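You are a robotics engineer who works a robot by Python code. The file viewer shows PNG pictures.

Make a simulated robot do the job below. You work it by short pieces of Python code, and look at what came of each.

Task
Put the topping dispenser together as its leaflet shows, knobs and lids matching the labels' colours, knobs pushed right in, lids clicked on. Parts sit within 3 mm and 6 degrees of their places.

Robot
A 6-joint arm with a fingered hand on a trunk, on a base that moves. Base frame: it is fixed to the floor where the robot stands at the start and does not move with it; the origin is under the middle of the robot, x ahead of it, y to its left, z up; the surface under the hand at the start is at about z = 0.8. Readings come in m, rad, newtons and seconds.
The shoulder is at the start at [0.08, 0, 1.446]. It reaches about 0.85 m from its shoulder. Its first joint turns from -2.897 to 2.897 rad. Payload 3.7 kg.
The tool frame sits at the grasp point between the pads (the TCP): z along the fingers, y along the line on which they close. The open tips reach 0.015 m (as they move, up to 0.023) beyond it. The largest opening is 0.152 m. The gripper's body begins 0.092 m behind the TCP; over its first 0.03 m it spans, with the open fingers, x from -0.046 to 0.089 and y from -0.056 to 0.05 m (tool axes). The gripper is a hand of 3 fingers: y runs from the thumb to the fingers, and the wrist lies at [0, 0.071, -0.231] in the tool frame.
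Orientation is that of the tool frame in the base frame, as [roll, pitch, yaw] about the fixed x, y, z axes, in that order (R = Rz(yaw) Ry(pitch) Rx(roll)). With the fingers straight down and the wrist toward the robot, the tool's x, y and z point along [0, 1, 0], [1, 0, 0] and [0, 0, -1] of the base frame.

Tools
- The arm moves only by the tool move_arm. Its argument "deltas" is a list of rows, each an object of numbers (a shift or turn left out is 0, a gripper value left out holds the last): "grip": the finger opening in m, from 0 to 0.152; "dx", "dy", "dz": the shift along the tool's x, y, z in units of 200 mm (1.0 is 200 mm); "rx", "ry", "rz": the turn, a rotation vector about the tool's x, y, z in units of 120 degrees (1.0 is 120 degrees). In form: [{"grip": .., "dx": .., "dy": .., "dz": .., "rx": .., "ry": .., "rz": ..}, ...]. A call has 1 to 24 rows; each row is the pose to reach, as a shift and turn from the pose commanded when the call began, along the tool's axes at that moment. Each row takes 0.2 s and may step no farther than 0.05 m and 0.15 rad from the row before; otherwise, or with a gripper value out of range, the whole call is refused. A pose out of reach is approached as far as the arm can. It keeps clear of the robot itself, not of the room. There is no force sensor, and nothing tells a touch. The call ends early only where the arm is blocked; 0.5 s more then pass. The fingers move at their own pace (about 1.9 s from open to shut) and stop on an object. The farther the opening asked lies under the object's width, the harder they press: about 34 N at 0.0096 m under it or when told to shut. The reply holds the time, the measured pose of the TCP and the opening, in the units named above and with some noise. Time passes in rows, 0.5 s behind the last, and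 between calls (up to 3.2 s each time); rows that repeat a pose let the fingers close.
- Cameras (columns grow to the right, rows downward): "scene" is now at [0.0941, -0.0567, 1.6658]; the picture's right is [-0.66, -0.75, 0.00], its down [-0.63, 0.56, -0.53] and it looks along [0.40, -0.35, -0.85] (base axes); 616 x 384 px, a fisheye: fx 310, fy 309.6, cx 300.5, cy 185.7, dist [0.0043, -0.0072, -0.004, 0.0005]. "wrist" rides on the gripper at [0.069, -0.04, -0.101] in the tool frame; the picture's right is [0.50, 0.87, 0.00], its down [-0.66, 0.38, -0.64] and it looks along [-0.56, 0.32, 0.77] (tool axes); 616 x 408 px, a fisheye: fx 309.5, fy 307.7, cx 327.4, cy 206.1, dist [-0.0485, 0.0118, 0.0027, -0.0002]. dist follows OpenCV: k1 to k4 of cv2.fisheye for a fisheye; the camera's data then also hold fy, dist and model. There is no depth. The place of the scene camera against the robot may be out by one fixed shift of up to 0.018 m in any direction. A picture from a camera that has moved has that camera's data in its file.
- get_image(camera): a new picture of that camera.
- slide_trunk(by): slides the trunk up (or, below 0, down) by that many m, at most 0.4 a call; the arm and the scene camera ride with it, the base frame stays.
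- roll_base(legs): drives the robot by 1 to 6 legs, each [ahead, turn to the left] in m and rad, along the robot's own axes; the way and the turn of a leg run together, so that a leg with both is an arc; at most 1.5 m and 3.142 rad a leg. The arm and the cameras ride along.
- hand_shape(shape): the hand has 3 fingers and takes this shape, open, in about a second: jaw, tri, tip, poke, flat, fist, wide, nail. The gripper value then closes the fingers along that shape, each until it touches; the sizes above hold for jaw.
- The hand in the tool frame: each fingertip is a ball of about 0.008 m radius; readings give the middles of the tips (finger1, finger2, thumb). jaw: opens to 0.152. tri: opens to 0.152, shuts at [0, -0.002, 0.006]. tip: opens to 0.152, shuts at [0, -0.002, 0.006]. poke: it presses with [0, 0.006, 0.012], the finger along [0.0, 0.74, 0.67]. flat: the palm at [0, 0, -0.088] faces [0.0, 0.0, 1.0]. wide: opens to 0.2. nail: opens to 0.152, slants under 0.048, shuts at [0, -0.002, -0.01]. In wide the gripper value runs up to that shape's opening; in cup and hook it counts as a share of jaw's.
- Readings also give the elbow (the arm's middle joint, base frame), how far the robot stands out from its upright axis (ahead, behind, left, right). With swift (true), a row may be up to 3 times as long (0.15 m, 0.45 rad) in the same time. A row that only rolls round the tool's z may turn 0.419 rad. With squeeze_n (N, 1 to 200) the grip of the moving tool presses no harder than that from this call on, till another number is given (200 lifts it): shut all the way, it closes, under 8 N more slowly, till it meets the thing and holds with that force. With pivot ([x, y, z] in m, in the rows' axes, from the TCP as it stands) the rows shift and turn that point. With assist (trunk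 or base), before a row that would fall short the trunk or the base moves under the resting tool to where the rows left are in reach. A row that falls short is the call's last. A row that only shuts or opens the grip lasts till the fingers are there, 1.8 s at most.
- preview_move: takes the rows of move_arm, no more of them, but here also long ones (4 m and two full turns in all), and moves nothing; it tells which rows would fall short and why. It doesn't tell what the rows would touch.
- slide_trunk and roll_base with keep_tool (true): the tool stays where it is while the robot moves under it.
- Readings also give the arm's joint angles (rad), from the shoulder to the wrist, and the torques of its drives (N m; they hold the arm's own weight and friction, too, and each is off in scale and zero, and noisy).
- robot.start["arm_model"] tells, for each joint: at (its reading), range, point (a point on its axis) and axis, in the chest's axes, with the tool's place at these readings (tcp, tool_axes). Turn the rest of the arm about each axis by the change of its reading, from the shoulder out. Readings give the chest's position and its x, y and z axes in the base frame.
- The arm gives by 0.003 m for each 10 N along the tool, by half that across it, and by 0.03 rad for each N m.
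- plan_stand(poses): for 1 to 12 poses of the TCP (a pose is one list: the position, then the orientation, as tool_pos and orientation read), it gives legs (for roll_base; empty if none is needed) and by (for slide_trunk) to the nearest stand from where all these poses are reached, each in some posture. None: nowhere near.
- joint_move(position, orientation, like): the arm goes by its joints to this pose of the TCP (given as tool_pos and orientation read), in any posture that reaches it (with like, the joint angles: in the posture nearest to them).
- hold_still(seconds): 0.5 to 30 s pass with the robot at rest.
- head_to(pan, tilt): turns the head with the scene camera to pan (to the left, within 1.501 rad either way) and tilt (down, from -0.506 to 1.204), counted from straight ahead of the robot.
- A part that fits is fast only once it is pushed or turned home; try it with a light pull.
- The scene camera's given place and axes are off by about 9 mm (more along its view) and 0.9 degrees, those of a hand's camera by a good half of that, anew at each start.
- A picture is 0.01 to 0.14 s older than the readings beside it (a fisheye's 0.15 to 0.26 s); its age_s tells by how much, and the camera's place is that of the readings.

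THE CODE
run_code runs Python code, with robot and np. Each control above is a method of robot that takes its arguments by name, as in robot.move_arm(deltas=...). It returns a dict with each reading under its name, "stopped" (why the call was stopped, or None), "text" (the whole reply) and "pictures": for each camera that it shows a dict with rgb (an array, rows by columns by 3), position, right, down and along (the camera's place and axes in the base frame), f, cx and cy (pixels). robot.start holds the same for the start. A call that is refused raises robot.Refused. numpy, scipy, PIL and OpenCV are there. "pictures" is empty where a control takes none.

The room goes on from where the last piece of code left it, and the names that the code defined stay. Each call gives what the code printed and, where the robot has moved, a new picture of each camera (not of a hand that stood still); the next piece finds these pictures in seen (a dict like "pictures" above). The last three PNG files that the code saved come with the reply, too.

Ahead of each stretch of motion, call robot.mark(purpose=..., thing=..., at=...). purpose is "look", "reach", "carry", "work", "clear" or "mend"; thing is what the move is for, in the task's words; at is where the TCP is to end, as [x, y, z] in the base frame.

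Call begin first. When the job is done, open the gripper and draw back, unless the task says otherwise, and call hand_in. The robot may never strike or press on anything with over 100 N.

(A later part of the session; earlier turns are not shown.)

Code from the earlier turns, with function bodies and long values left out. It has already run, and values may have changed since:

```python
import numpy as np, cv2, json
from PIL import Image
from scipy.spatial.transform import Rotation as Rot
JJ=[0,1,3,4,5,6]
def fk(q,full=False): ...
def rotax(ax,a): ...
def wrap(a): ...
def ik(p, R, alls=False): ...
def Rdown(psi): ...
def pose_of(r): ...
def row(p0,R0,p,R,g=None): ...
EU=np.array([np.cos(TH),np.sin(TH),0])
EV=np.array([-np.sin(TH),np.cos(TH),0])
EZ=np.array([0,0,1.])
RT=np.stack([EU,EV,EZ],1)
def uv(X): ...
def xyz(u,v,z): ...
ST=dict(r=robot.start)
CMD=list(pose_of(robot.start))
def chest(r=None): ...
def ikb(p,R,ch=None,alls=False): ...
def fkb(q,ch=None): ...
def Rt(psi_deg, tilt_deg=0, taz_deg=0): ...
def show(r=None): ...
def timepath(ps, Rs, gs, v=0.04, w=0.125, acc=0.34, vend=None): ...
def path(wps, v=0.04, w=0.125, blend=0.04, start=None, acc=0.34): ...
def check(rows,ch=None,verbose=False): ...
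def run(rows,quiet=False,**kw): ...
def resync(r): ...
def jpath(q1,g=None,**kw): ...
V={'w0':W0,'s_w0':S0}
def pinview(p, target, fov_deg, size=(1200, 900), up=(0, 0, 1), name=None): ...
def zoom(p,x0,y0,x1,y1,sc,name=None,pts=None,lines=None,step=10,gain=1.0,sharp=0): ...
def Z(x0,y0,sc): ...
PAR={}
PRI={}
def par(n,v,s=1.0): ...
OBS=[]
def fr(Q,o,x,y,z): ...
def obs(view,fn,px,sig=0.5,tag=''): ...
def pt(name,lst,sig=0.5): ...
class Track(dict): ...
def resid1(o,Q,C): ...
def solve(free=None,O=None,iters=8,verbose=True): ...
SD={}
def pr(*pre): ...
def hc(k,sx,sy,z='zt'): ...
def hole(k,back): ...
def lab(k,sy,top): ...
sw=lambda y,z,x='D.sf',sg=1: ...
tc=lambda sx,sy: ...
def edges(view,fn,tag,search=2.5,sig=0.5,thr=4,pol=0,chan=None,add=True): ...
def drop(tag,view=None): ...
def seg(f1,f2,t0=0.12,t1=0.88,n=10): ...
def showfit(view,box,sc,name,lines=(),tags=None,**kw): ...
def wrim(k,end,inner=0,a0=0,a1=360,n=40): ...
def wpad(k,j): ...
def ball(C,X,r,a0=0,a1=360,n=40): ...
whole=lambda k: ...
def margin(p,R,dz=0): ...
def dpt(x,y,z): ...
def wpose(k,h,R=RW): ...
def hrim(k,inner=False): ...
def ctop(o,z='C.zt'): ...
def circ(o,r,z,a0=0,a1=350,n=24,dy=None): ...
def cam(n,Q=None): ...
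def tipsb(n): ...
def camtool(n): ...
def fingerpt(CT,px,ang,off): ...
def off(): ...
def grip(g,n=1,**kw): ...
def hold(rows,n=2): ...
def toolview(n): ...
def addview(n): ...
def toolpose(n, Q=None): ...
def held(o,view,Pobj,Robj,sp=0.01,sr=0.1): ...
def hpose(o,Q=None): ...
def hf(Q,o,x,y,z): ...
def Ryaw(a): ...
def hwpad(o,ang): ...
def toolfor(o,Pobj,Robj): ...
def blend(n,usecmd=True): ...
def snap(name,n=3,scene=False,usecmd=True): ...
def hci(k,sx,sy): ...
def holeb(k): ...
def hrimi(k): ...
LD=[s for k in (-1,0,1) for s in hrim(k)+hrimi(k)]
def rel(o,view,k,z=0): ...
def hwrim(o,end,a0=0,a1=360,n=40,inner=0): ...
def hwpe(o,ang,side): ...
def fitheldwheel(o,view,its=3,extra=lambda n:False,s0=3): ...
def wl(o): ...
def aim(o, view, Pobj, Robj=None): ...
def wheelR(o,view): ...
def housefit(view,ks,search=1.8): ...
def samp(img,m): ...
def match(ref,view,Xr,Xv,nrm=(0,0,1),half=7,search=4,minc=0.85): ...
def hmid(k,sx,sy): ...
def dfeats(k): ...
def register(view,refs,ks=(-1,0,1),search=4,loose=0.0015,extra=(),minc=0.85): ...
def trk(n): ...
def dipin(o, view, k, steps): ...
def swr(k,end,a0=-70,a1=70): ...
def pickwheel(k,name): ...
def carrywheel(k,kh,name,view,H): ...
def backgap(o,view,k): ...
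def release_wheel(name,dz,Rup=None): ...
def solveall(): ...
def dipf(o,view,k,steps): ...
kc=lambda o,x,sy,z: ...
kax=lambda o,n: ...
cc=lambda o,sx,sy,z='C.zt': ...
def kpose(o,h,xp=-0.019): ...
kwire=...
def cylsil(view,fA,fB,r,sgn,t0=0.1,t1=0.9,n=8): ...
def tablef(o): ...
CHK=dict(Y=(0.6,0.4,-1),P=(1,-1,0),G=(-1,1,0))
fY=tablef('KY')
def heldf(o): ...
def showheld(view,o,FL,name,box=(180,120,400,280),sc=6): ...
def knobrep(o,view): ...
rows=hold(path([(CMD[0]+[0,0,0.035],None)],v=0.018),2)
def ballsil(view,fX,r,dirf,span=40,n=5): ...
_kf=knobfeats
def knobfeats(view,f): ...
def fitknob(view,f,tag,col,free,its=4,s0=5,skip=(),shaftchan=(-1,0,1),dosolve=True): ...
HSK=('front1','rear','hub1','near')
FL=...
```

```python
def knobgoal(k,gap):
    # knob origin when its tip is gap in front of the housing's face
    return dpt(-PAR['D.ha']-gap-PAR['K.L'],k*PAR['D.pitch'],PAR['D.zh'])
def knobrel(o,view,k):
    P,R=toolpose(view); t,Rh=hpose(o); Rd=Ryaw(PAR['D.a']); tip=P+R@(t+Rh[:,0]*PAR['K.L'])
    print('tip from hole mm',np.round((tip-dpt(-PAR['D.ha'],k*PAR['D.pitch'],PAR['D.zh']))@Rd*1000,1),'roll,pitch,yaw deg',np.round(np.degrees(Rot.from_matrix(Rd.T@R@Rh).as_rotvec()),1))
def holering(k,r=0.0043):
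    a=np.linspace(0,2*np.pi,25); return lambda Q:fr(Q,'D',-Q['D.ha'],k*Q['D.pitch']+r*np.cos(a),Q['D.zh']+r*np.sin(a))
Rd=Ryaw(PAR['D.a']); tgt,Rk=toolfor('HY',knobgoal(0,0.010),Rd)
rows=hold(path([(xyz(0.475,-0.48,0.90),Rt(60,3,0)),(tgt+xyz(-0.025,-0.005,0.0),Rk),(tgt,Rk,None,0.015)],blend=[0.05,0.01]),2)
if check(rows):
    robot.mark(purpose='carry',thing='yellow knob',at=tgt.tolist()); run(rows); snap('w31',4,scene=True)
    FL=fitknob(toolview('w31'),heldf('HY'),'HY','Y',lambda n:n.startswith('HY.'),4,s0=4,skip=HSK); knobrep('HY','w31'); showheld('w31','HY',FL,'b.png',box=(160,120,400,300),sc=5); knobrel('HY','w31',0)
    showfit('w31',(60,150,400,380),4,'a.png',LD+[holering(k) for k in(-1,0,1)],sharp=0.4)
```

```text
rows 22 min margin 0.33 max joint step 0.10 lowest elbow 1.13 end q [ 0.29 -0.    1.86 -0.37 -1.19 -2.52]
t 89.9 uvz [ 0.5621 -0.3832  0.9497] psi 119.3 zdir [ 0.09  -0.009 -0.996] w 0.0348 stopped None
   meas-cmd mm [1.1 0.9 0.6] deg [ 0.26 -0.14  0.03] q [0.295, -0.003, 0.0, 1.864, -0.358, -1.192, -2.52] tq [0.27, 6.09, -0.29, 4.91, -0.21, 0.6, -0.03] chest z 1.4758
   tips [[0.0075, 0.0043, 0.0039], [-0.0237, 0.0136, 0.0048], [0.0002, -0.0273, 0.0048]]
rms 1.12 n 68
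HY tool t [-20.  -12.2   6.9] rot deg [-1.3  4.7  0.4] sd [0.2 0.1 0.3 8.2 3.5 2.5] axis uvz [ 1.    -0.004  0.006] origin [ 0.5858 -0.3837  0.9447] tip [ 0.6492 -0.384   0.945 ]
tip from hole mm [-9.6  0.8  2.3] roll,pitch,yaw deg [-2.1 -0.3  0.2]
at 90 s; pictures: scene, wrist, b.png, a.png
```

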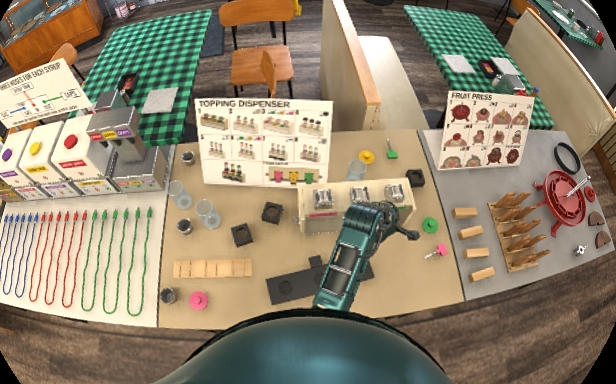

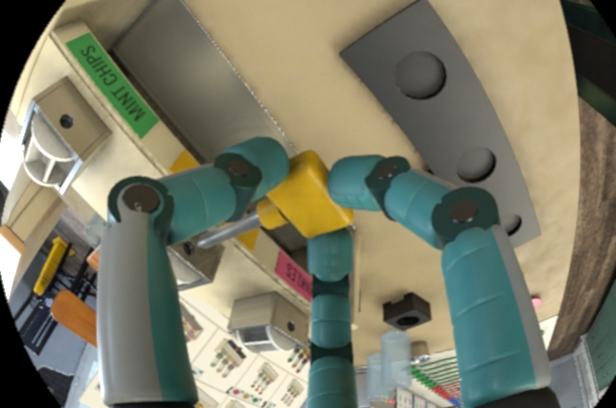

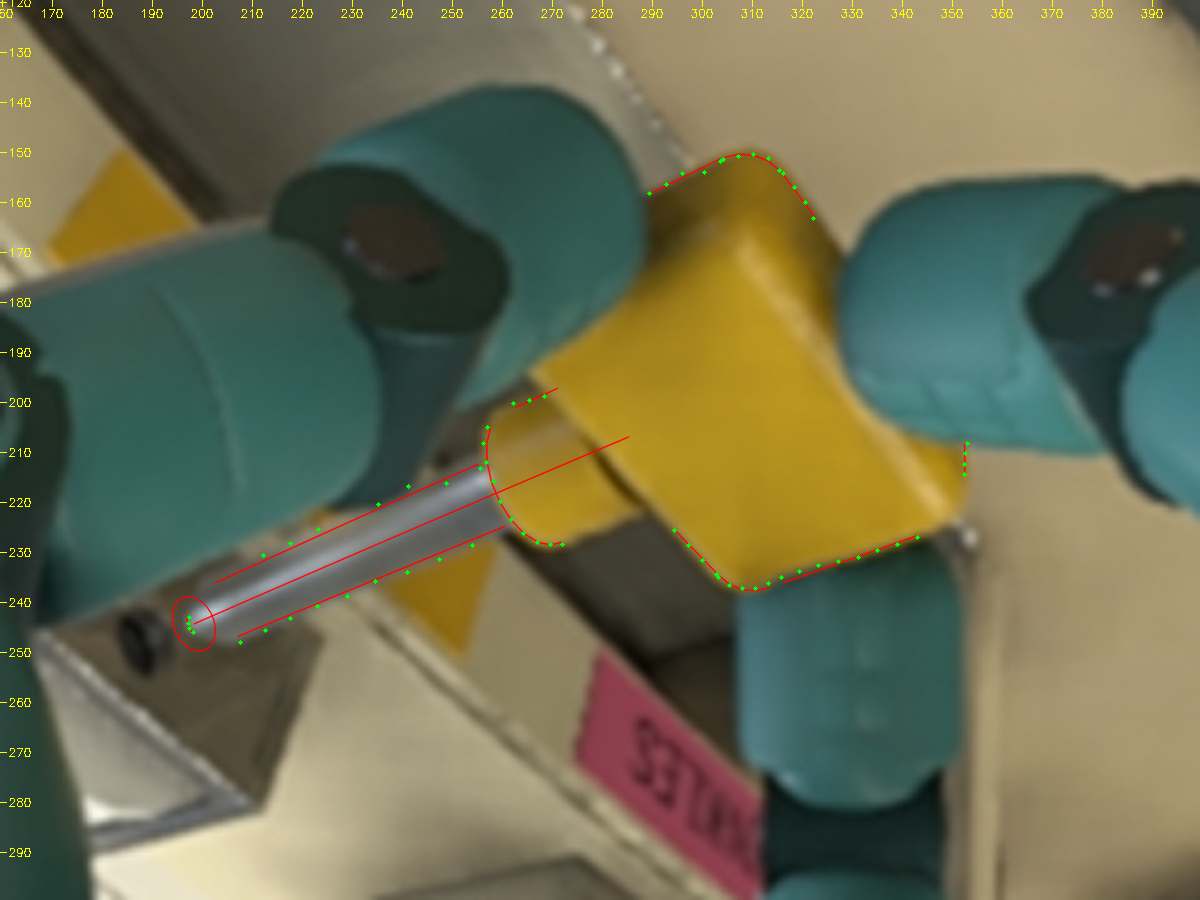

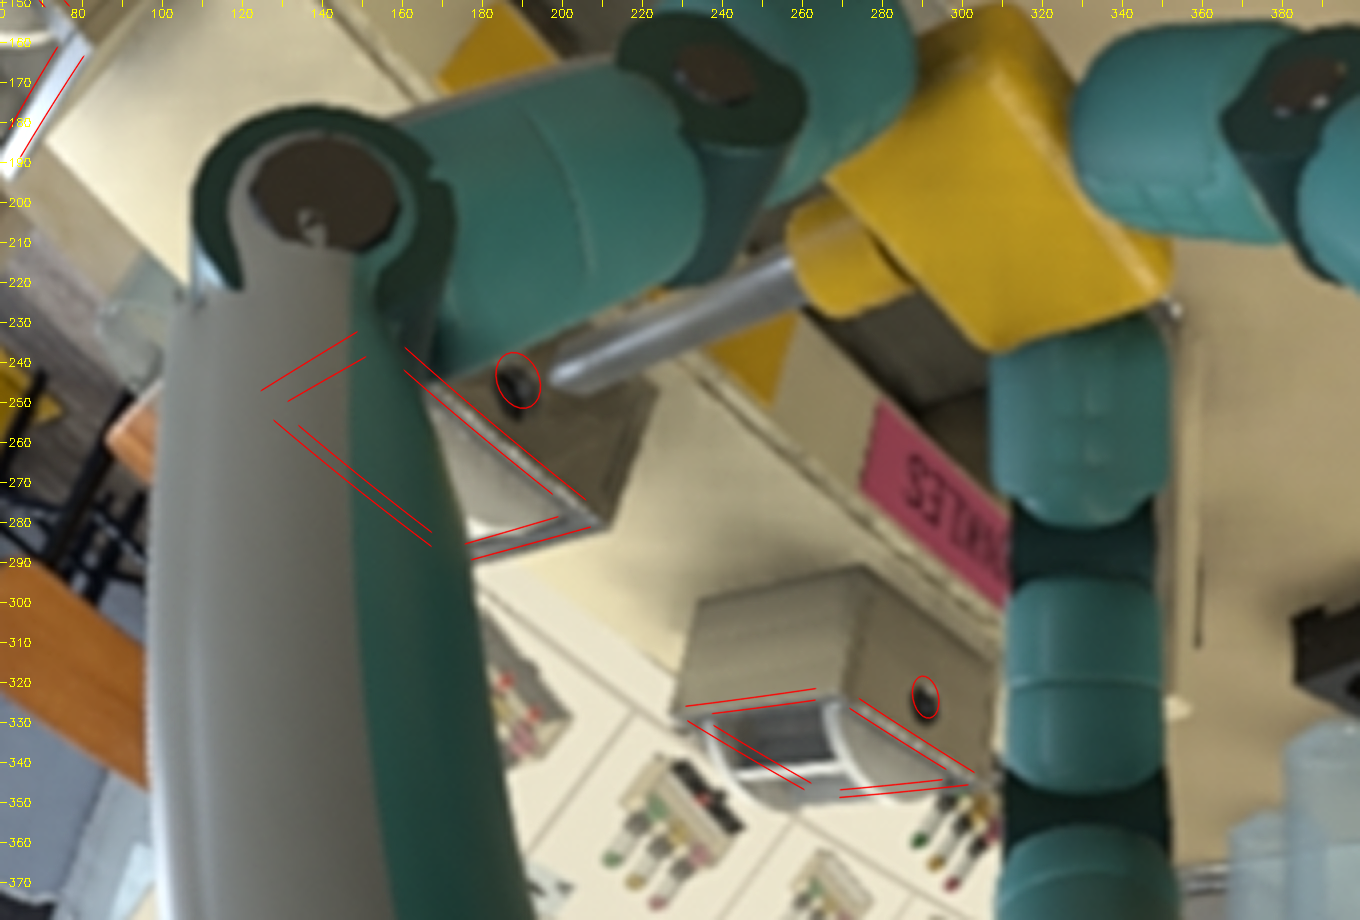

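```python
zoom(cam('w31'),10,20,170,205,6,'a.png',sharp=0.5,gain=1.2); zoom(cam('w31'),160,215,320,360,8,'b.png',sharp=0.5,gain=1.3); zoom(V['s_w31'],290,165,450,300,8,'c.png',sharp=0.4);
```

```text
at 90 s; pictures: a.png, b.png, c.png
```

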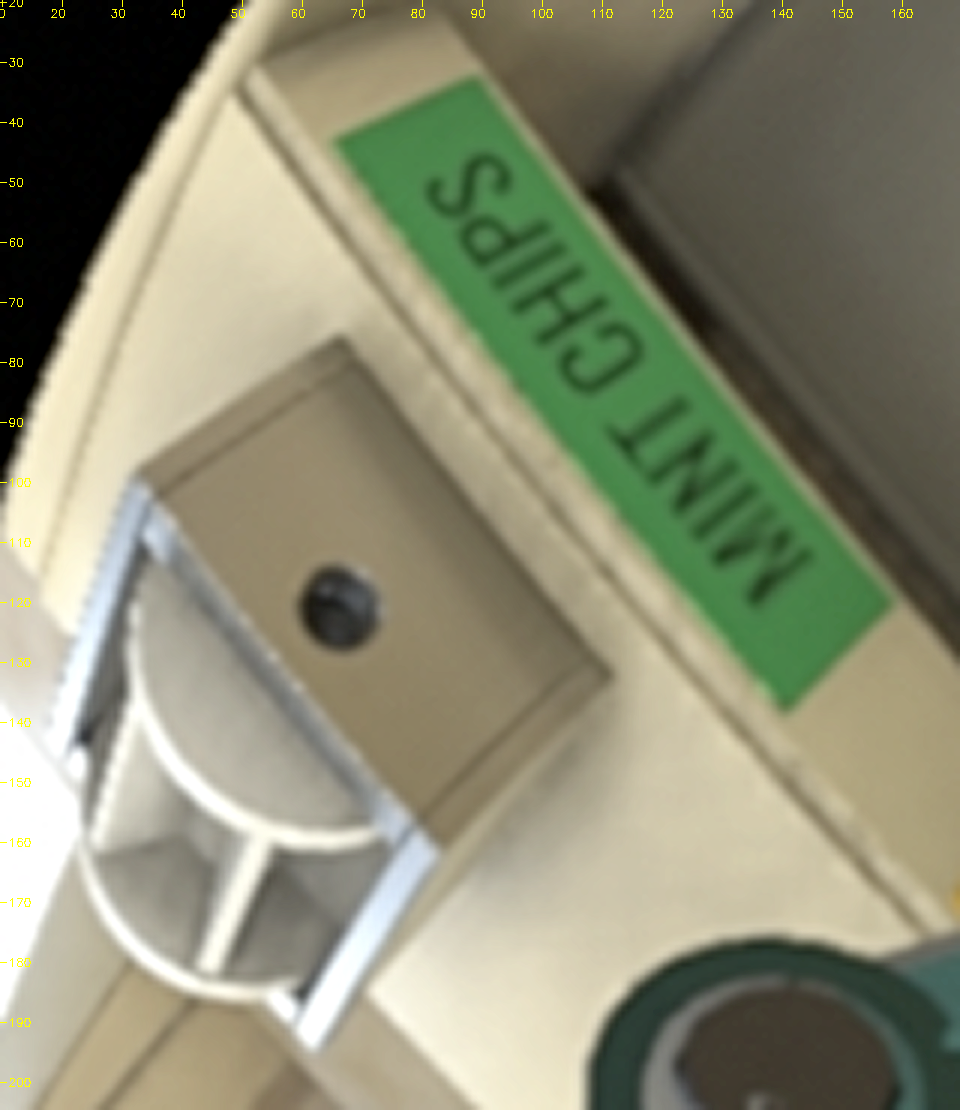

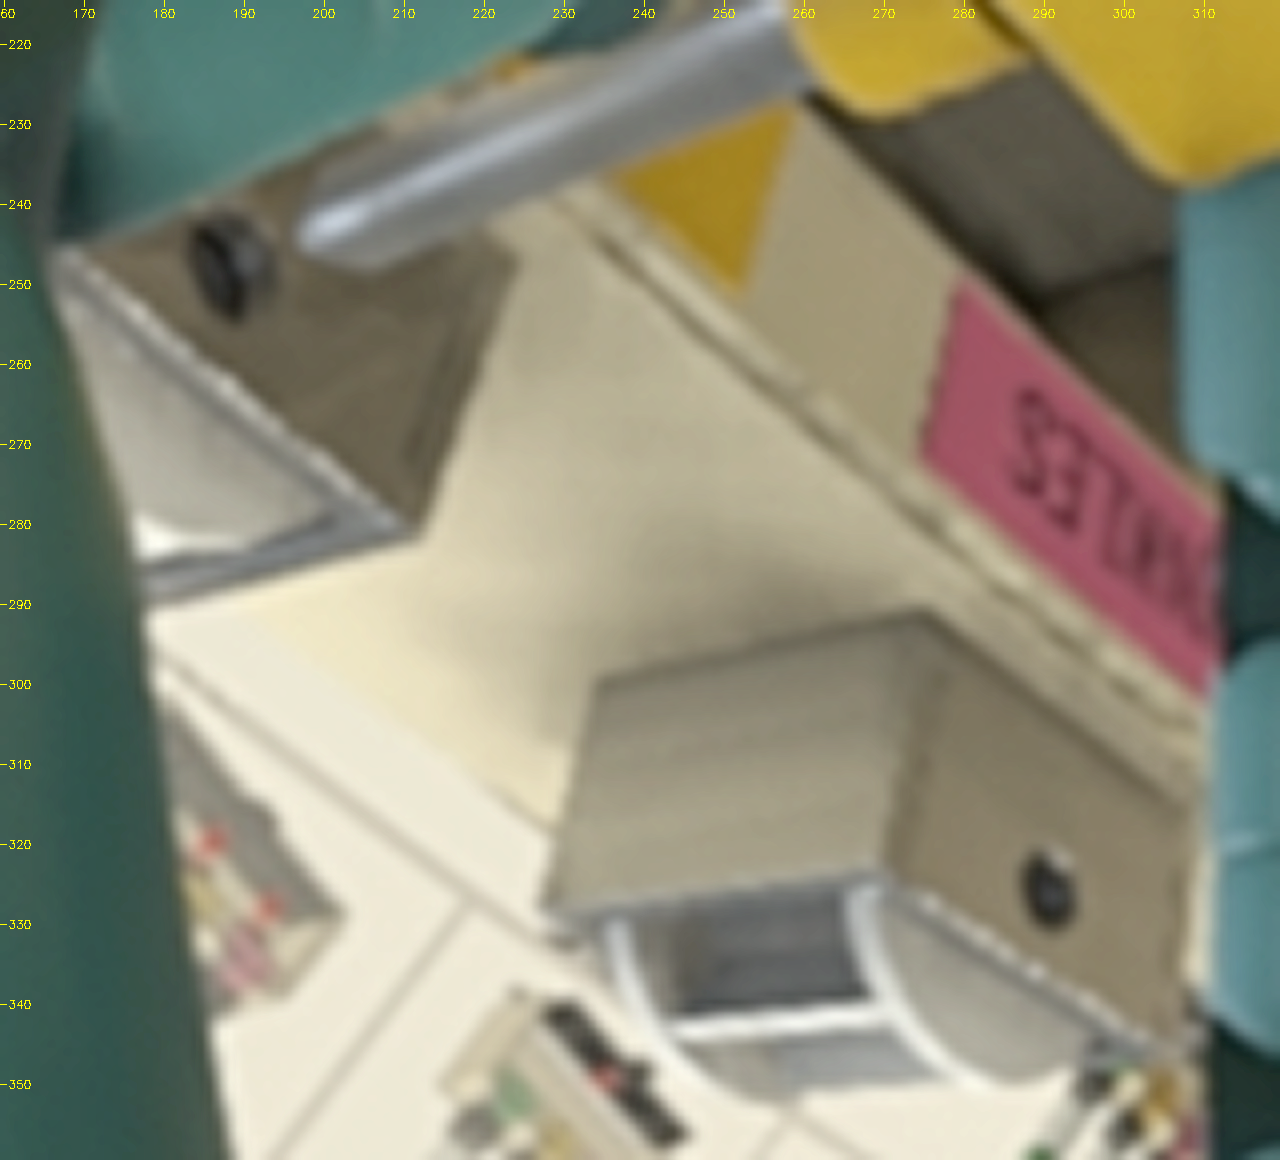

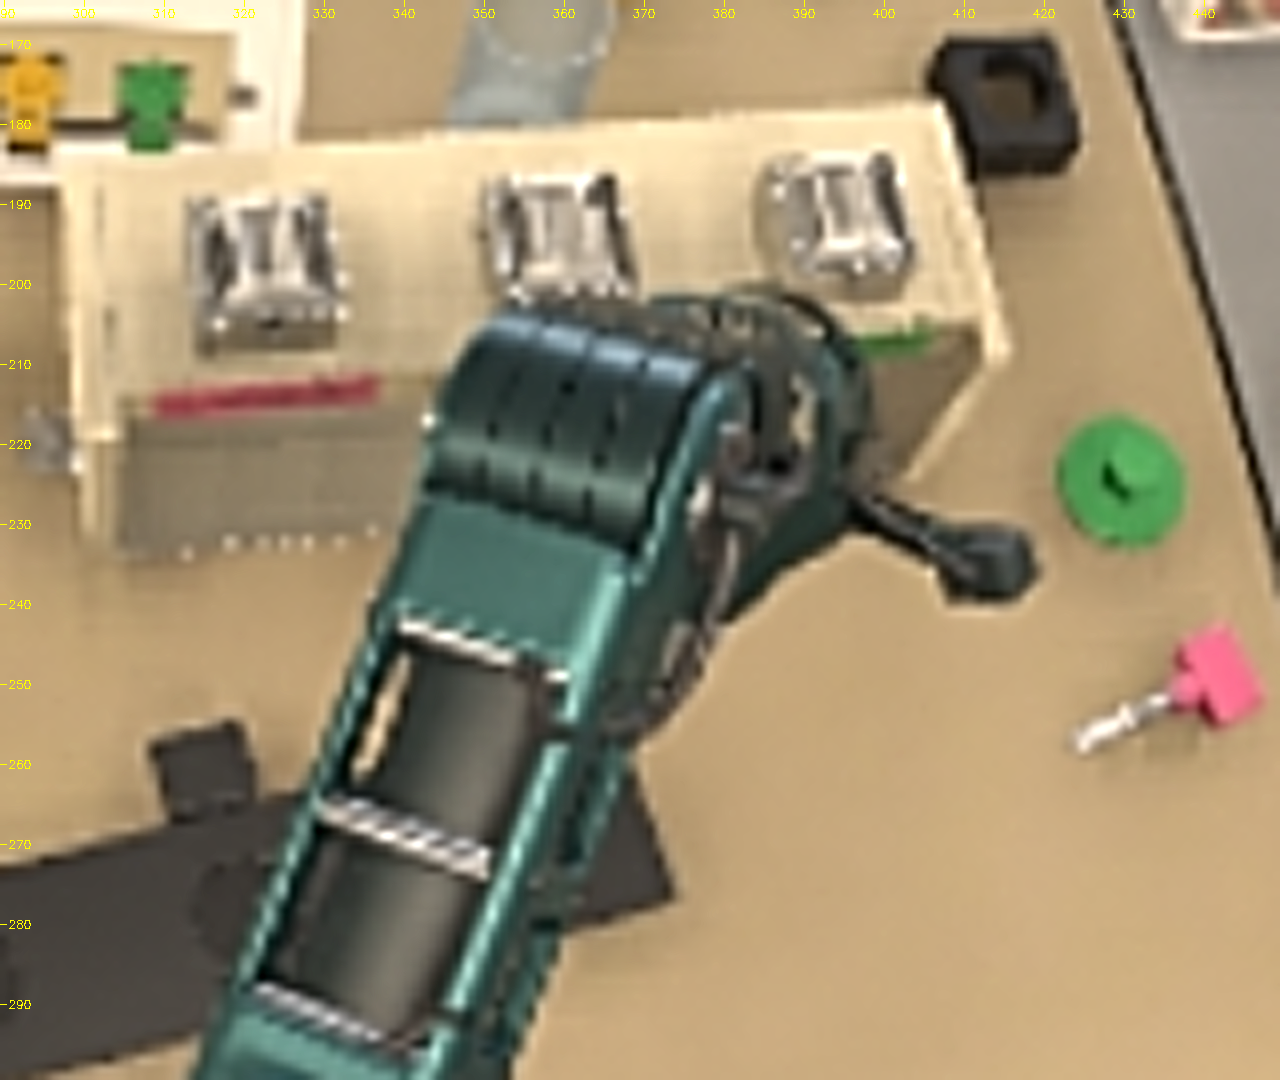

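```python
a=Z(10,20,6); b=Z(160,215,8)
for fn,px in [(hole(-1,0),a(340,607)),(hc(-1,-1,-1,'zd'),a(343,336)),(hc(-1,-1,1,'zd'),a(614,677)),(hc(-1,-1,-1),a(133,470)),(hc(-1,-1,1),a(441,853)),(hc(-1,1,1),a(315,1050)),
  (lab(-1,-1,1),a(333,143)),(lab(-1,-1,0),a(477,74)),(lab(-1,1,0),a(896,606)),(lab(-1,1,1),a(785,718)),
  (hole(0,0),b(233,266)),(hc(0,-1,1,'zd'),b(520,262)),(hc(0,-1,1),b(421,539)),(lab(0,1,1),b(742,301)),(lab(1,-1,0),b(959,279)),(lab(1,-1,1),b(917,458)),
  (hc(1,-1,-1,'zd'),b(922,608)),(hc(1,1,-1,'zd'),b(596,680)),(hc(1,1,-1),b(538,914)),(hole(1,0),b(1050,887))]: obs('w31',fn,px,0.35,'D')
for i in range(3): PRI[f'w31.t{i}']=(0,0.0008)
drop('KYe'); solveall(); pr('wt','wr','D.','zT','w31'); trk('w31')
FL=fitknob(toolview('w31'),heldf('HY'),'HY','Y',lambda n:n.startswith('HY.'),3,s0=3,skip=HSK); knobrep('HY','w31'); knobrel('HY','w31',0)
showfit('w31',(160,215,320,360),8,'a.png',[holering(k) for k in(-1,0,1)],sharp=0.4);
```

```text
rms 0.65 n 1461
  off w3 De [-2.1 -2.  -2.1]
  off w22 D [ 0.2 -2.2]
  off w25 Dm [-0.9  1.7]
wt0=-2.1(0.7)  wt1=-1.0(0.9)  wt2=3.7(1.3)
wr0=-7.1(1.1)  wr1=0.4(1.2)  wr2=10.6(1.1)
D.u=682.1(0.8)  D.v=-384.3(0.8)  D.a=-7.7(1.3)  D.pitch=105.0(0.2)  D.ha=23.2(0.1)  D.hb=24.4(0.1)  D.zt=951.5(1.1)  D.zd=922.9(1.1)  D.zh=942.4(1.1)  D.t=4.8(0.4)  D.lf=-33.6(0.1)  D.lw=40.0(0.1)  D.lz1=918.4(1.1)  D.lz0=896.6(1.2)  D.sf=-49.7(0.2)  D.so=167.9(0.3)  D.si=157.6(0.3)  D.sb=58.1(0.6)  D.zs=920.0(0.0)  D.tu=4.8(0.1)  D.tv=4.0(0.1)
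zT=801.6(1.2)
w31.t0=-0.9(0.4)  w31.r0=-1.2(1.0)  w31.t1=-0.4(0.5)  w31.r1=1.0(1.3)  w31.t2=-0.7(0.3)  w31.r2=-0.7(1.1)
w31 true-cmd [ 0.16  0.59 -0.21] [ 1.4 -1.7 -0.6]
rms 1.13 n 68
HY tool t [-20.  -11.6   7.7] rot deg [-1.3  4.7  0.4] sd [0.2 0.1 0.3 8.2 3.5 2.5] axis uvz [ 1.    -0.005  0.005] origin [ 0.585  -0.3838  0.9432] tip [ 0.6484 -0.3842  0.9435]
tip from hole mm [-10.5  -0.1   1.1] roll,pitch,yaw deg [-2.2 -0.3  0.2]
at 90 s; pictures: a.png
```

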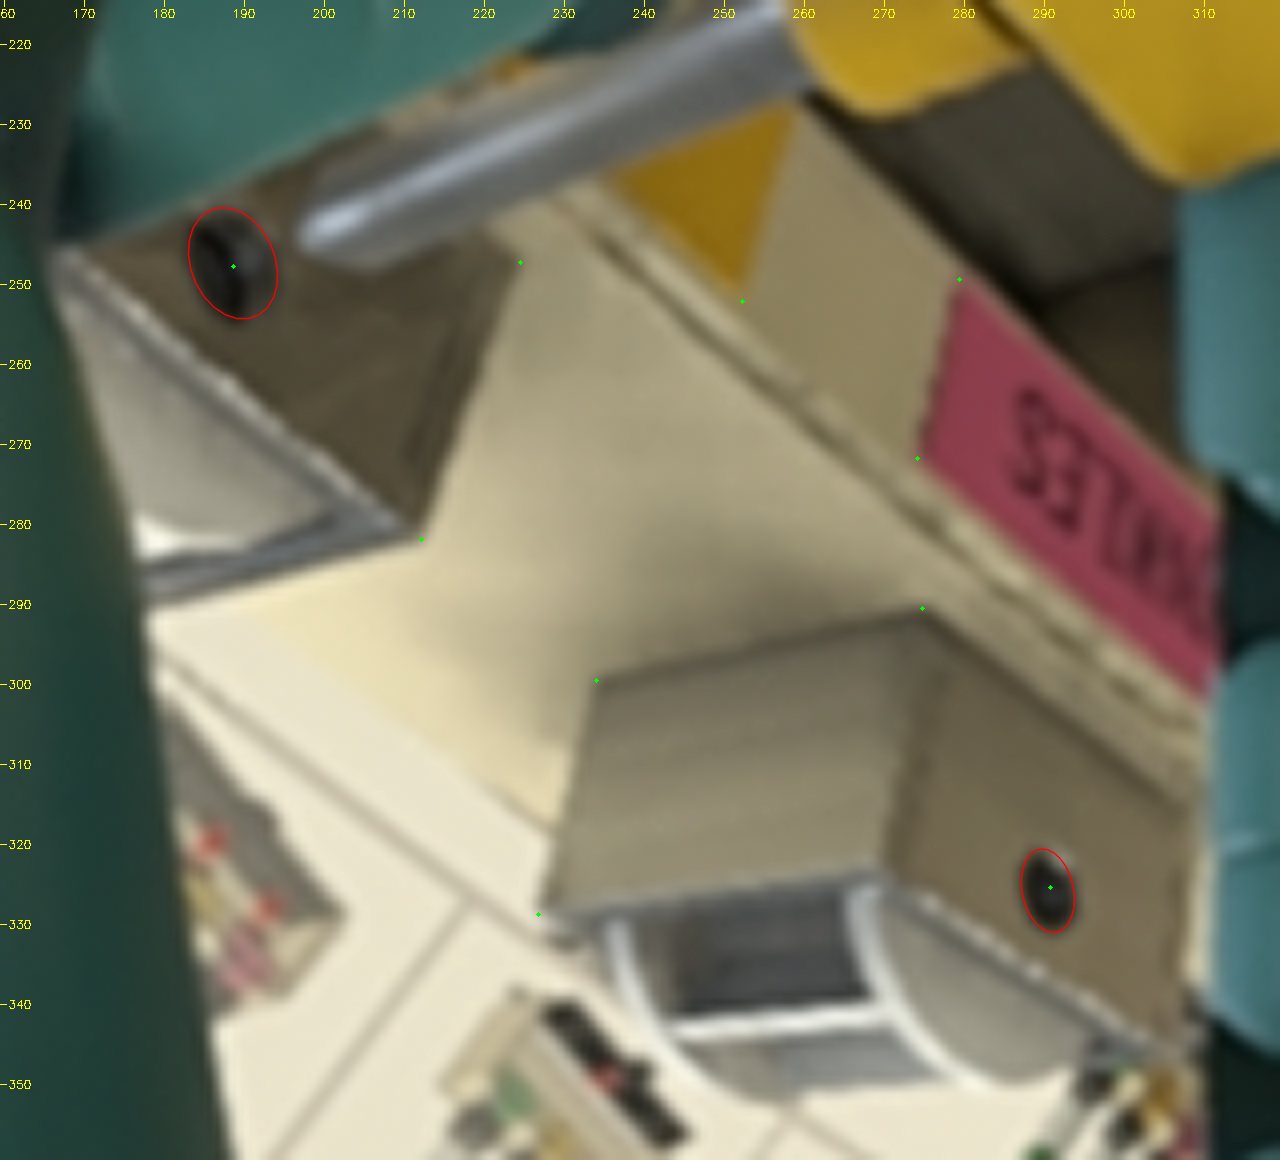

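```python
KREF='w31'
def kfe(kref,k):
    # features around housing k (as seen in the reference around kref)
    out=[]
    for dk,fs in ((-1,[(lambda k:hole(k,0),EU),(lambda k:hc(k,-1,-1,'zd'),EU),(lambda k:hc(k,-1,1,'zd'),EU),(lambda k:hc(k,-1,1),EU),(lambda k:lab(k,-1,1),EU),(lambda k:lab(k,1,1),EU),(lambda k:lab(k,1,0),EU)]),
                  (0,[(lambda k:hc(k,-1,1),EU),(lambda k:lab(k,1,1),EU)]),(1,[(lambda k:lab(k,-1,1),EU),(lambda k:hc(k,-1,-1,'zd'),EZ),(lambda k:hc(k,1,-1,'zd'),EV),(lambda k:hole(k,0),EU)])):
        if -1<=k+dk<=1:
            for f,nrm in fs: out.append((f(kref+dk),f(k+dk),nrm))
    return out
def register2(view,ref,feats,search=5,loose=0.0012,minc=0.85,gray=False):
    addview(view)
    for i in range(3): PRI[f'{view}.t{i}']=(0,loose)
    for it in range(2):
        drop('Dm',view)
        for fa,fb,nrm in feats:
            m=match(ref,view,fa(PAR),fb(PAR),nrm,search=search if it==0 else 2,minc=minc)
            if m: obs(view,fb,m[0],0.45,'Dm')
        O=[o for o in OBS if o['view']==view]
        if O: solve(lambda n:n.startswith(view+'.'),O,verbose=it==1)
    pr(view+'.')
Rd=Ryaw(PAR['D.a'])
p,R=aim('HY','w31',knobgoal(0,0.010)+[0,0,0.0003],Rd@rotax([1,0,0],np.radians(-1.1)))
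rows=hold(path([(p+Rd[:,0]*0.004,R),(p+Rd[:,0]*0.0225,R)],v=0.005,blend=0.001),2); check(rows)
robot.mark(purpose='work',thing='yellow knob into its housing',at=(p+Rd[:,0]*0.062).tolist()); run(rows); snap('w32',3)
register2('w32','w31',kfe(0,0)); trk('w32')
FL=fitknob(toolview('w32'),heldf('HY'),'HY','Y',lambda n:n.startswith('HY.'),3,s0=3,skip=HSK+('tip',)); knobrep('HY','w32'); knobrel('HY','w32',0)
showfit('w32',(160,140,380,310),6,'a.png',[holering(k) for k in(-1,0,1)],sharp=0.4);
```

```text
rows 10 min margin 0.48 max joint step 0.01 lowest elbow 1.13 end q [ 0.27  0.07  1.78 -0.37 -1.21 -2.49]
t 92.0 uvz [ 0.5849 -0.3827  0.9495] psi 118.8 zdir [ 0.087  0.006 -0.996] w 0.0341 stopped None
   meas-cmd mm [0.7 1.4 0.9] deg [ 0.03 -0.23 -0.33] q [0.267, 0.063, 0.0, 1.789, -0.37, -1.208, -2.484] tq [-0.05, 7.12, 0.08, 5.12, -0.43, 0.57, -0.08] chest z 1.4758
   tips [[0.0062, 0.0038, 0.0043], [-0.0228, 0.0131, 0.0047], [0.0001, -0.0259, 0.0034]]
rms 0.94 n 22
w32.t0=-0.6(0.2)  w32.r0=-0.6(1.2)  w32.t1=-0.4(0.2)  w32.r1=0.4(1.4)  w32.t2=0.1(0.2)  w32.r2=0.7(1.2)
w32 true-cmd [0.09 0.35 0.44] [-0.7 -3.  -3.1]
rms 1.74 n 54
  off t_w32 HY [ 1.6  1.4  0.9 -0.3 -1.3 -1.8]
  off t_w32 HY [-1.7 -1.7 -0.6 -0.3]
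HY tool t [-21.5 -12.2   8.5] rot deg [-3.1  3.3 -0.2] sd [0.3 0.1 0.4 9.8 7.7 4.7] axis uvz [ 0.999 -0.021  0.026] origin [ 0.6096 -0.3839  0.9427] tip [ 0.673  -0.3853  0.9444]
tip from hole mm [14.1 -1.1  2. ] roll,pitch,yaw deg [-3.  -1.5 -0.8]
at 92 s; pictures: scene, wrist, a.png
```

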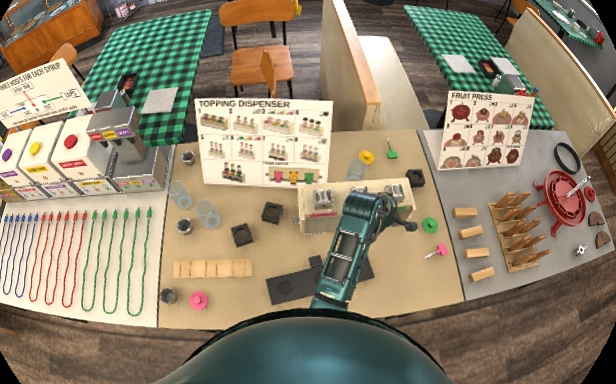

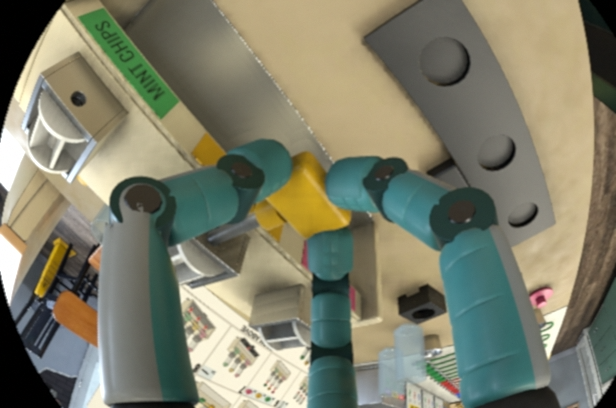

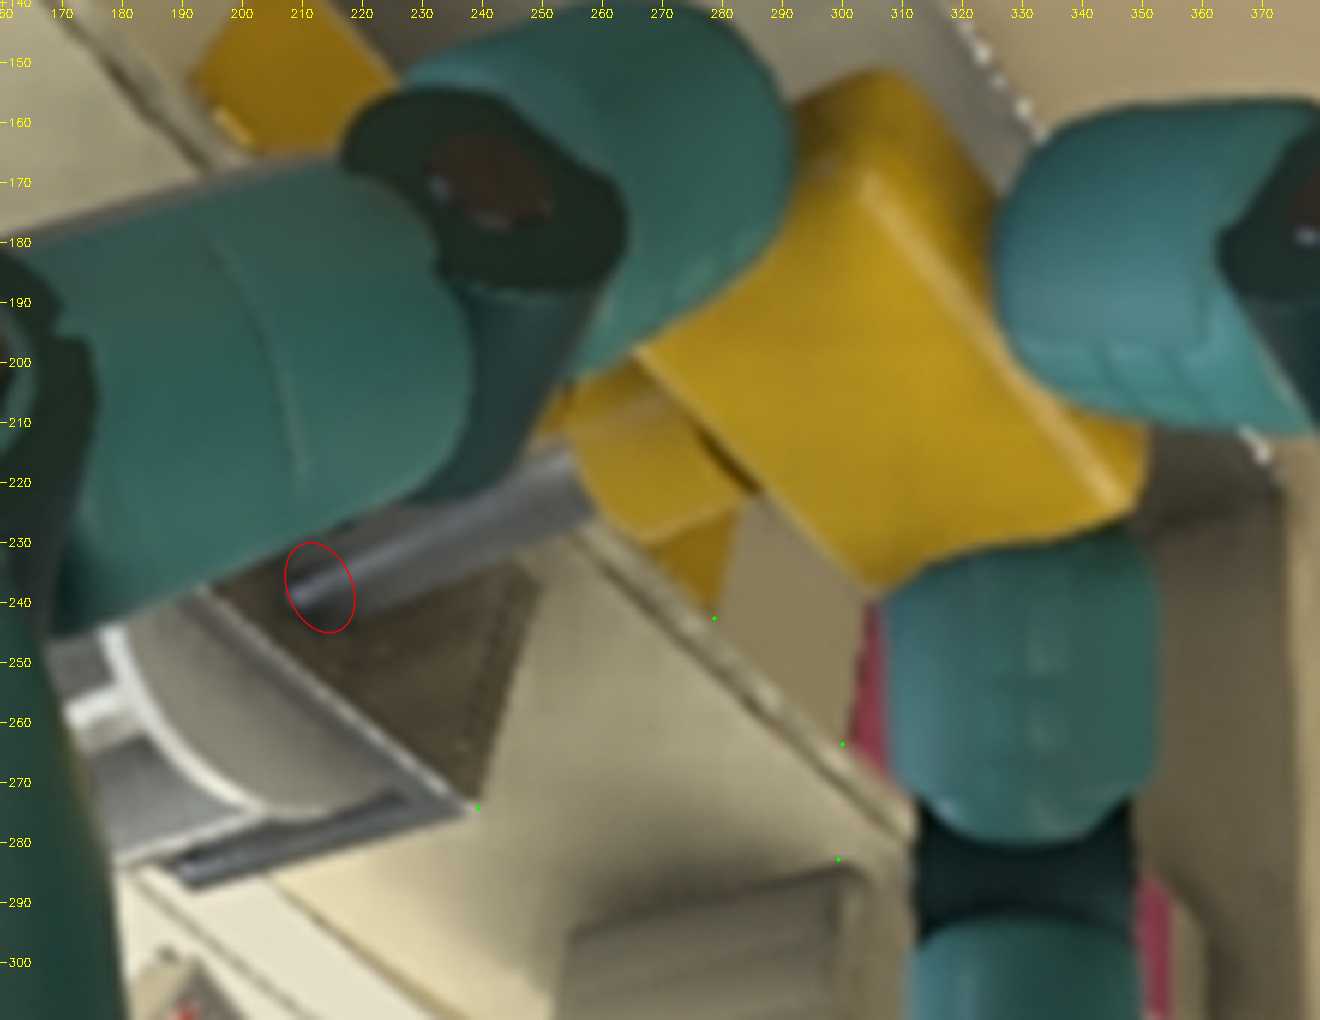

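```python
rows=hold(path([(CMD[0]+Rd[:,0]*0.036,None)],v=0.007),1); check(rows); run(rows); snap('w33',3)
register2('w33','w32',kfe(0,0),search=6); trk('w33')
showfit('w33',(160,130,380,310),6,'a.png',[holering(k) for k in(-1,0,1)],sharp=0.4);
```

```text
rows 10 min margin 0.51 max joint step 0.02 lowest elbow 1.14 end q [ 0.22  0.16  1.66 -0.4  -1.2  -2.44]
t 94.1 uvz [ 0.6184 -0.3834  0.9502] psi 118.9 zdir [ 0.084  0.005 -0.996] w 0.0338 stopped None
   meas-cmd mm [-1.7  0.9  1.6] deg [-0.06 -0.08 -0.21] q [0.225, 0.155, 0.0, 1.672, -0.4, -1.203, -2.435] tq [0.86, 9.25, -0.33, 5.68, -0.55, 0.86, -0.03] chest z 1.4758
   tips [[0.0039, 0.0022, 0.004], [-0.0228, 0.0131, 0.0047], [0.0007, -0.0251, 0.0051]]
rms 1.22 n 10
  off w33 Dm [ 1.5 -0.7]
w33.t0=-0.8(0.2)  w33.r0=-0.9(1.4)  w33.t1=-0.2(0.1)  w33.r1=0.5(1.5)  w33.t2=0.3(0.3)  w33.r2=1.1(1.3)
w33 true-cmd [-1.17  0.26  0.91] [-1.5 -1.6 -1.9]
at 94 s; pictures: scene, wrist, a.png
```

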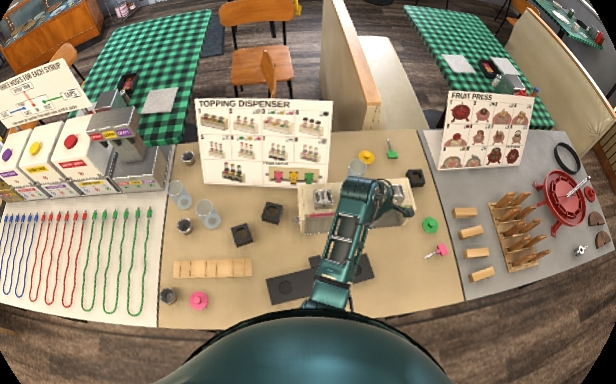

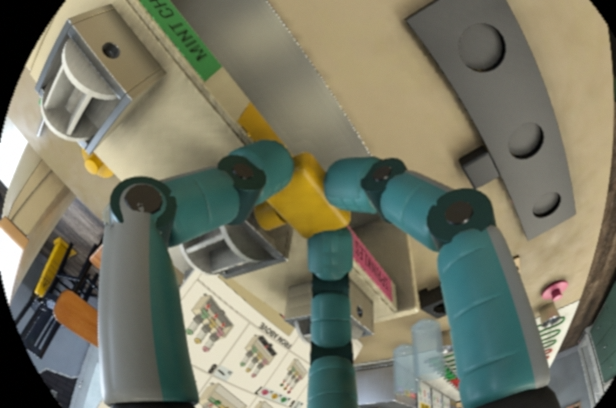

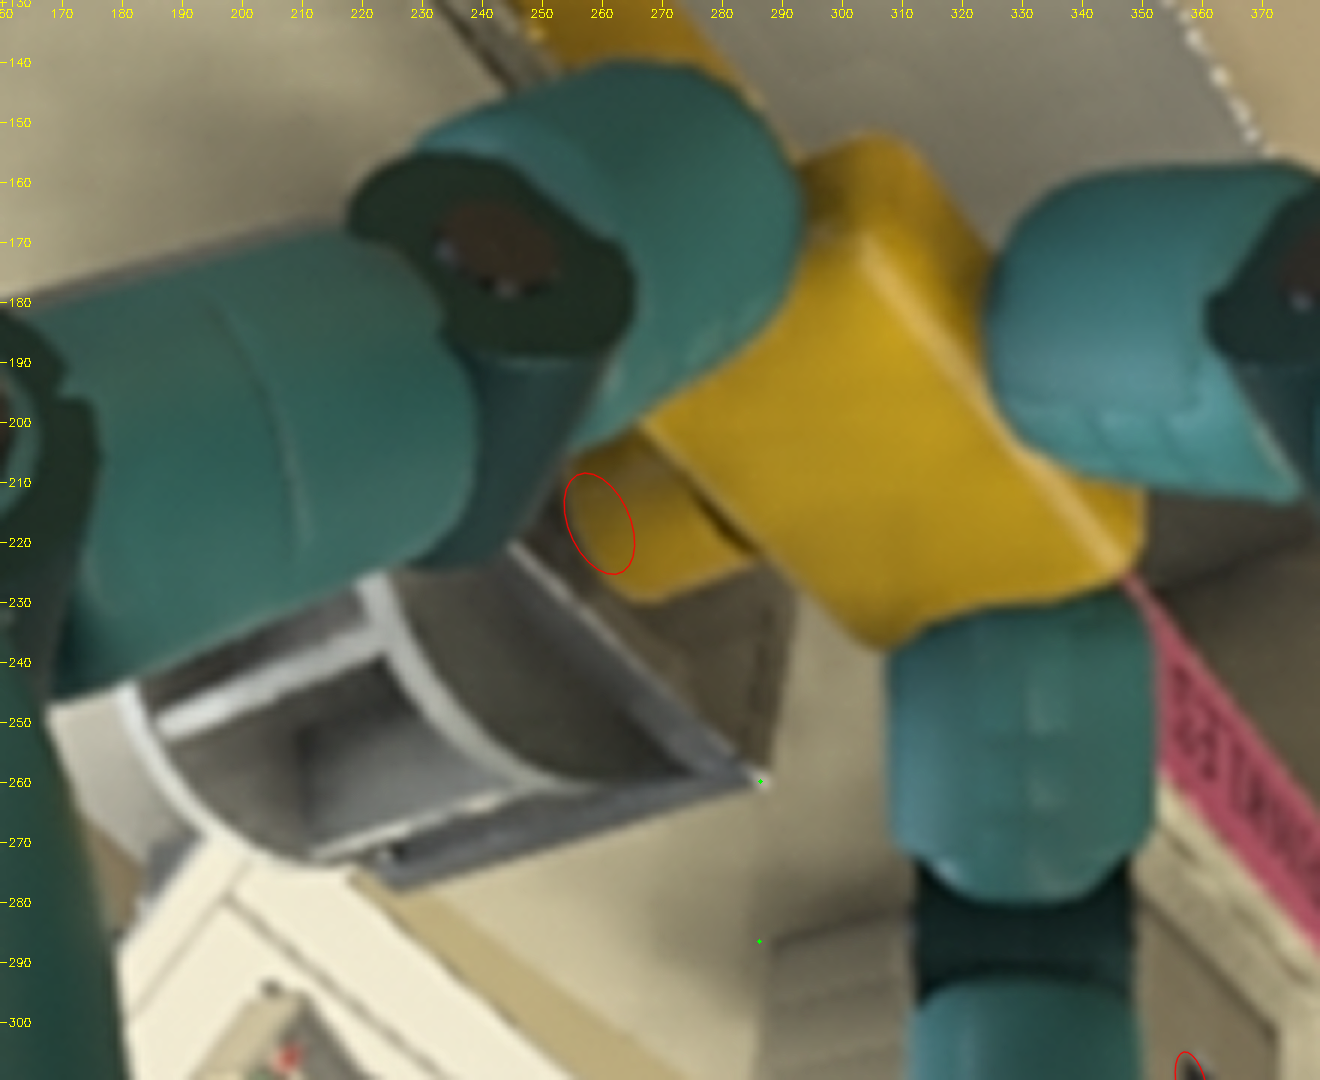

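```python
def force(r0,r1=None,at=None):
    r1=r1 or ST['r']; q=np.array(r1['joint angles']); c,A=chest(r1); T,ps,ax=fk(q,True); X=T[:3,3] if at is None else A.T@(at-c)
    J=np.array([np.cross(a_,X-p_) for a_,p_ in zip(ax,ps)]); dt=(np.array(r1['joint torques'])-np.array(r0['joint torques']))[JJ]
    w=1/np.array([0.4,0.6,0.35,0.12,0.12,0.06]); F=np.linalg.lstsq(J*w[:,None],dt*w,rcond=None)[0]
    print('force by the hand (u,v,z) N',np.round(A@F@RT,1)); return A@F@RT
r0=ST['r']
rows=hold(path([(CMD[0]+Rd[:,0]*0.007,None)],v=0.002),2); run(rows); force(r0); snap('w34',3,usecmd=False)
KF2=[(f,f,n) for f,n in [(hc(0,-1,1),EU),(hmid(0,1,1),EZ),(hole(-1,0),EU),(hc(-1,-1,1,'zd'),EU),(hc(-1,-1,1),EU),(hmid(-1,1,1),EZ),(hc(-1,-1,-1),EU),(lab(-1,1,1),EU),(lab(-1,1,0),EU),(lab(1,1,1),EU),(hole(1,0),EU),(hc(1,1,-1,'zd'),EV)]]
register2('w33','w32',KF2,search=6); register2('w34','w33',KF2,search=6,loose=0.003); trk('w33'); trk('w34')
def hubring(k,gap=0):
    a=np.radians(np.linspace(-100,60,20)); return lambda Q:fr(Q,'D',-Q['D.ha']-gap,k*Q['D.pitch']+Q['K.hr']*np.sin(-a),Q['D.zh']+Q['K.hr']*np.cos(a))
def kseat(k,gap=0): return lambda Q,x,y,z:fr(Q,'D',x-Q['D.ha']-Q['K.hl']-gap,y+k*Q['D.pitch'],z+Q['D.zh'])
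ims=[showfit(v_,(230,140,370,290),5,None,[knobfeats(v_,kseat(0))[n] for n in('hubend','front2','c2','c1','hub2')],sharp=0.4,gain=1.3) for v_ in('w33','w34')]; Image.fromarray(np.hstack(ims)).save('a.png')
```

```text
t 96.0 uvz [ 0.6216 -0.3835  0.9485] psi 119.0 zdir [ 0.079  0.006 -0.997] w 0.0334 stopped None
   meas-cmd mm [-5.5  0.8 -0.1] deg [-0.02  0.2  -0.14] q [0.218, 0.171, 0.0, 1.648, -0.407, -1.199, -2.428] tq [-0.7, 12.33, -0.16, 5.91, 0.11, 1.85, 0.49] chest z 1.475
   tips [[0.0061, 0.0033, 0.0046], [-0.0228, 0.0131, 0.0047], [0.0007, -0.0251, 0.0051]]
force by the hand (u,v,z) N [ 5.8  0.4 -1.4]
rms 1.08 n 12
  off w33 Dm [ 1.4 -0.6]
w33.t0=-0.9(0.2)  w33.r0=-0.8(1.3)  w33.t1=-0.2(0.1)  w33.r1=0.4(1.4)  w33.t2=0.3(0.2)  w33.r2=0.9(1.3)
rms 0.66 n 24
w34.t0=-0.7(0.1)  w34.r0=-1.1(1.1)  w34.t1=-1.1(0.1)  w34.r1=1.1(1.4)  w34.t2=-0.3(0.2)  w34.r2=1.7(1.0)
w33 true-cmd [-1.18  0.28  0.91] [-1.3 -1.6 -2.1]
w34 true-cmd [-5.04  0.35 -0.13] [-1.6  2.9 -2.2]
at 96 s; pictures: scene, wrist, a.png
```

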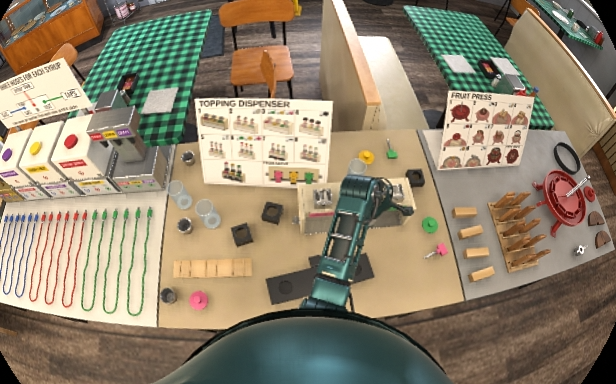

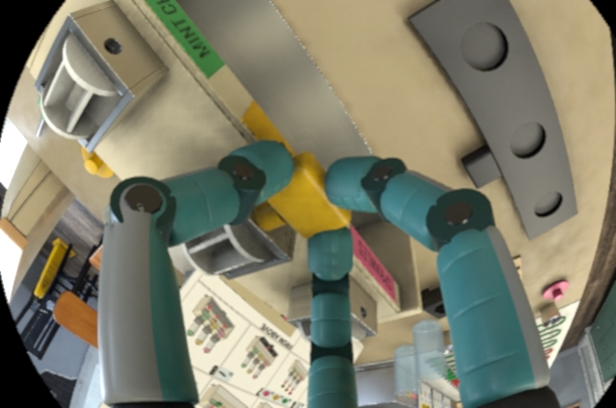

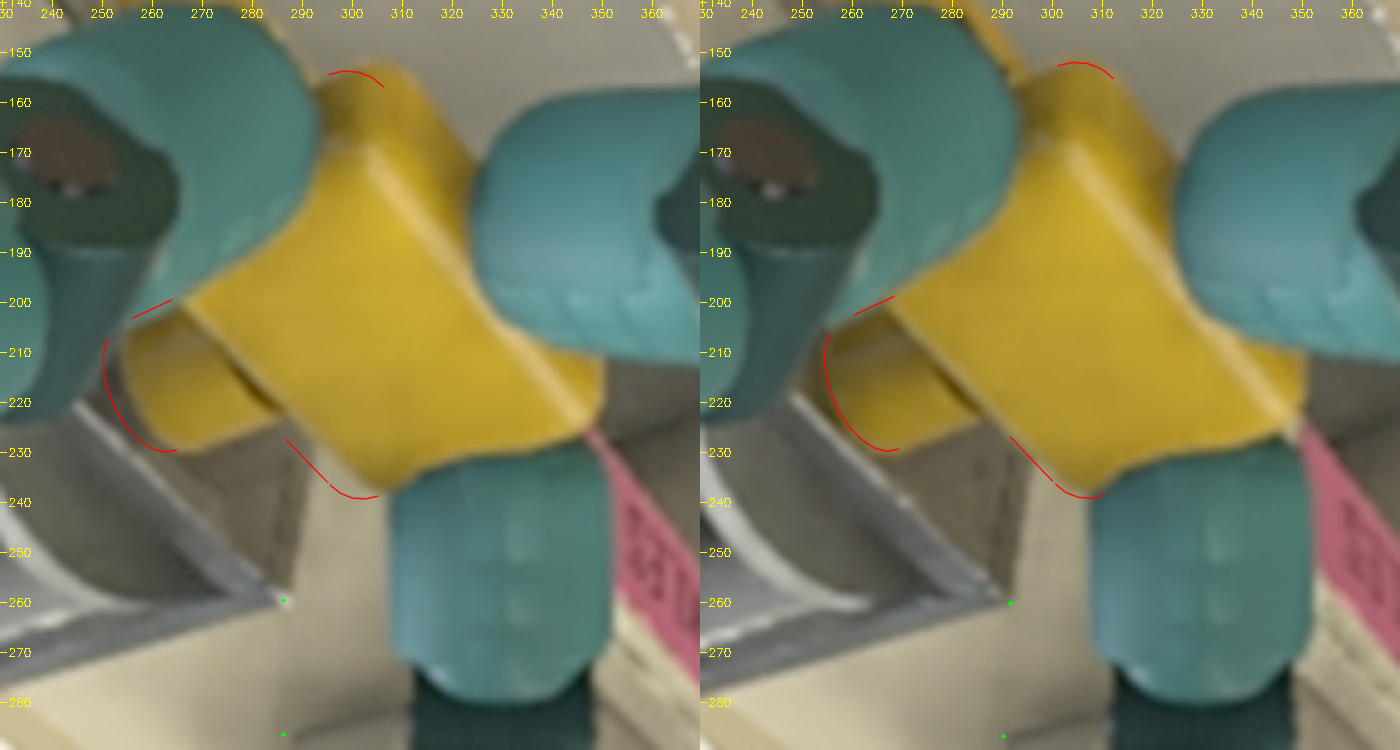

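```python
pHome=CMD[0]-Rd[:,0]*0.0043
rows=hold(path([(CMD[0]+Rd[:,0]*0.005,None)],v=0.002),1); run(rows); force(r0); snap('w35',2,usecmd=False)
rows=hold(path([(pHome-Rd[:,0]*0.0035,None)],v=0.004),2); run(rows); force(r0); snap('w36',3,usecmd=False)
register2('w35','w34',KF2,search=6,loose=0.003); register2('w36','w34',KF2,search=8,loose=0.003); trk('w35'); trk('w36')
ims=[showfit(v_,(230,140,370,290),5,None,[knobfeats(v_,kseat(0))[n] for n in('hubend','front2','c2','c1','hub2')],sharp=0.4,gain=1.3) for v_ in('w35','w36')]; Image.fromarray(np.hstack(ims)).save('a.png')
```

```text
t 97.9 uvz [ 0.6233 -0.3839  0.9483] psi 118.8 zdir [ 0.075  0.005 -0.997] w 0.0336 stopped None
   meas-cmd mm [-8.8  0.4 -0.3] deg [-0.03  0.46 -0.31] q [0.213, 0.182, 0.0, 1.63, -0.414, -1.204, -2.423] tq [-2.79, 16.2, -0.04, 6.86, 1.03, 3.51, 1.15] chest z 1.4756
   tips [[0.0056, 0.0024, 0.0055], [-0.0219, 0.0126, 0.0033], [0.0007, -0.0251, 0.0051]]
force by the hand (u,v,z) N [14.2  0.7 -2.5]
t 100.3 uvz [ 0.6193 -0.3826  0.9491] psi 118.8 zdir [ 0.083  0.004 -0.997] w 0.0336 stopped None
   meas-cmd mm [-0.1  1.7  0.5] deg [-0.08 -0.03 -0.27] q [0.225, 0.154, 0.0, 1.67, -0.4, -1.199, -2.431] tq [0.22, 9.36, 0.07, 4.94, -0.42, 0.53, -0.07] chest z 1.4764
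   tips [[0.0059, 0.0033, 0.0045], [-0.023, 0.0127, 0.0038], [0.0007, -0.0251, 0.0051]]
force by the hand (u,v,z) N [-0.8  1.1 -0.5]
rms 0.39 n 24
w35.t0=-0.9(0.1)  w35.r0=-1.0(1.1)  w35.t1=-0.0(0.1)  w35.r1=0.6(1.4)  w35.t2=-0.5(0.2)  w35.r2=1.9(1.0)
rms 0.81 n 24
  off w36 Dm [-1.4 -0.1]
w36.t0=-0.9(0.1)  w36.r0=-1.1(1.1)  w36.t1=-1.2(0.1)  w36.r1=0.3(1.4)  w36.t2=-0.6(0.2)  w36.r2=1.0(1.0)
w35 true-cmd [-9.56  0.52 -0.27] [-2.5  8.7 -4.8]
w36 true-cmd [-0.52  0.43 -0.19] [-2.1 -3.  -4.8]
at 100 s; pictures: scene, wrist, a.png
```

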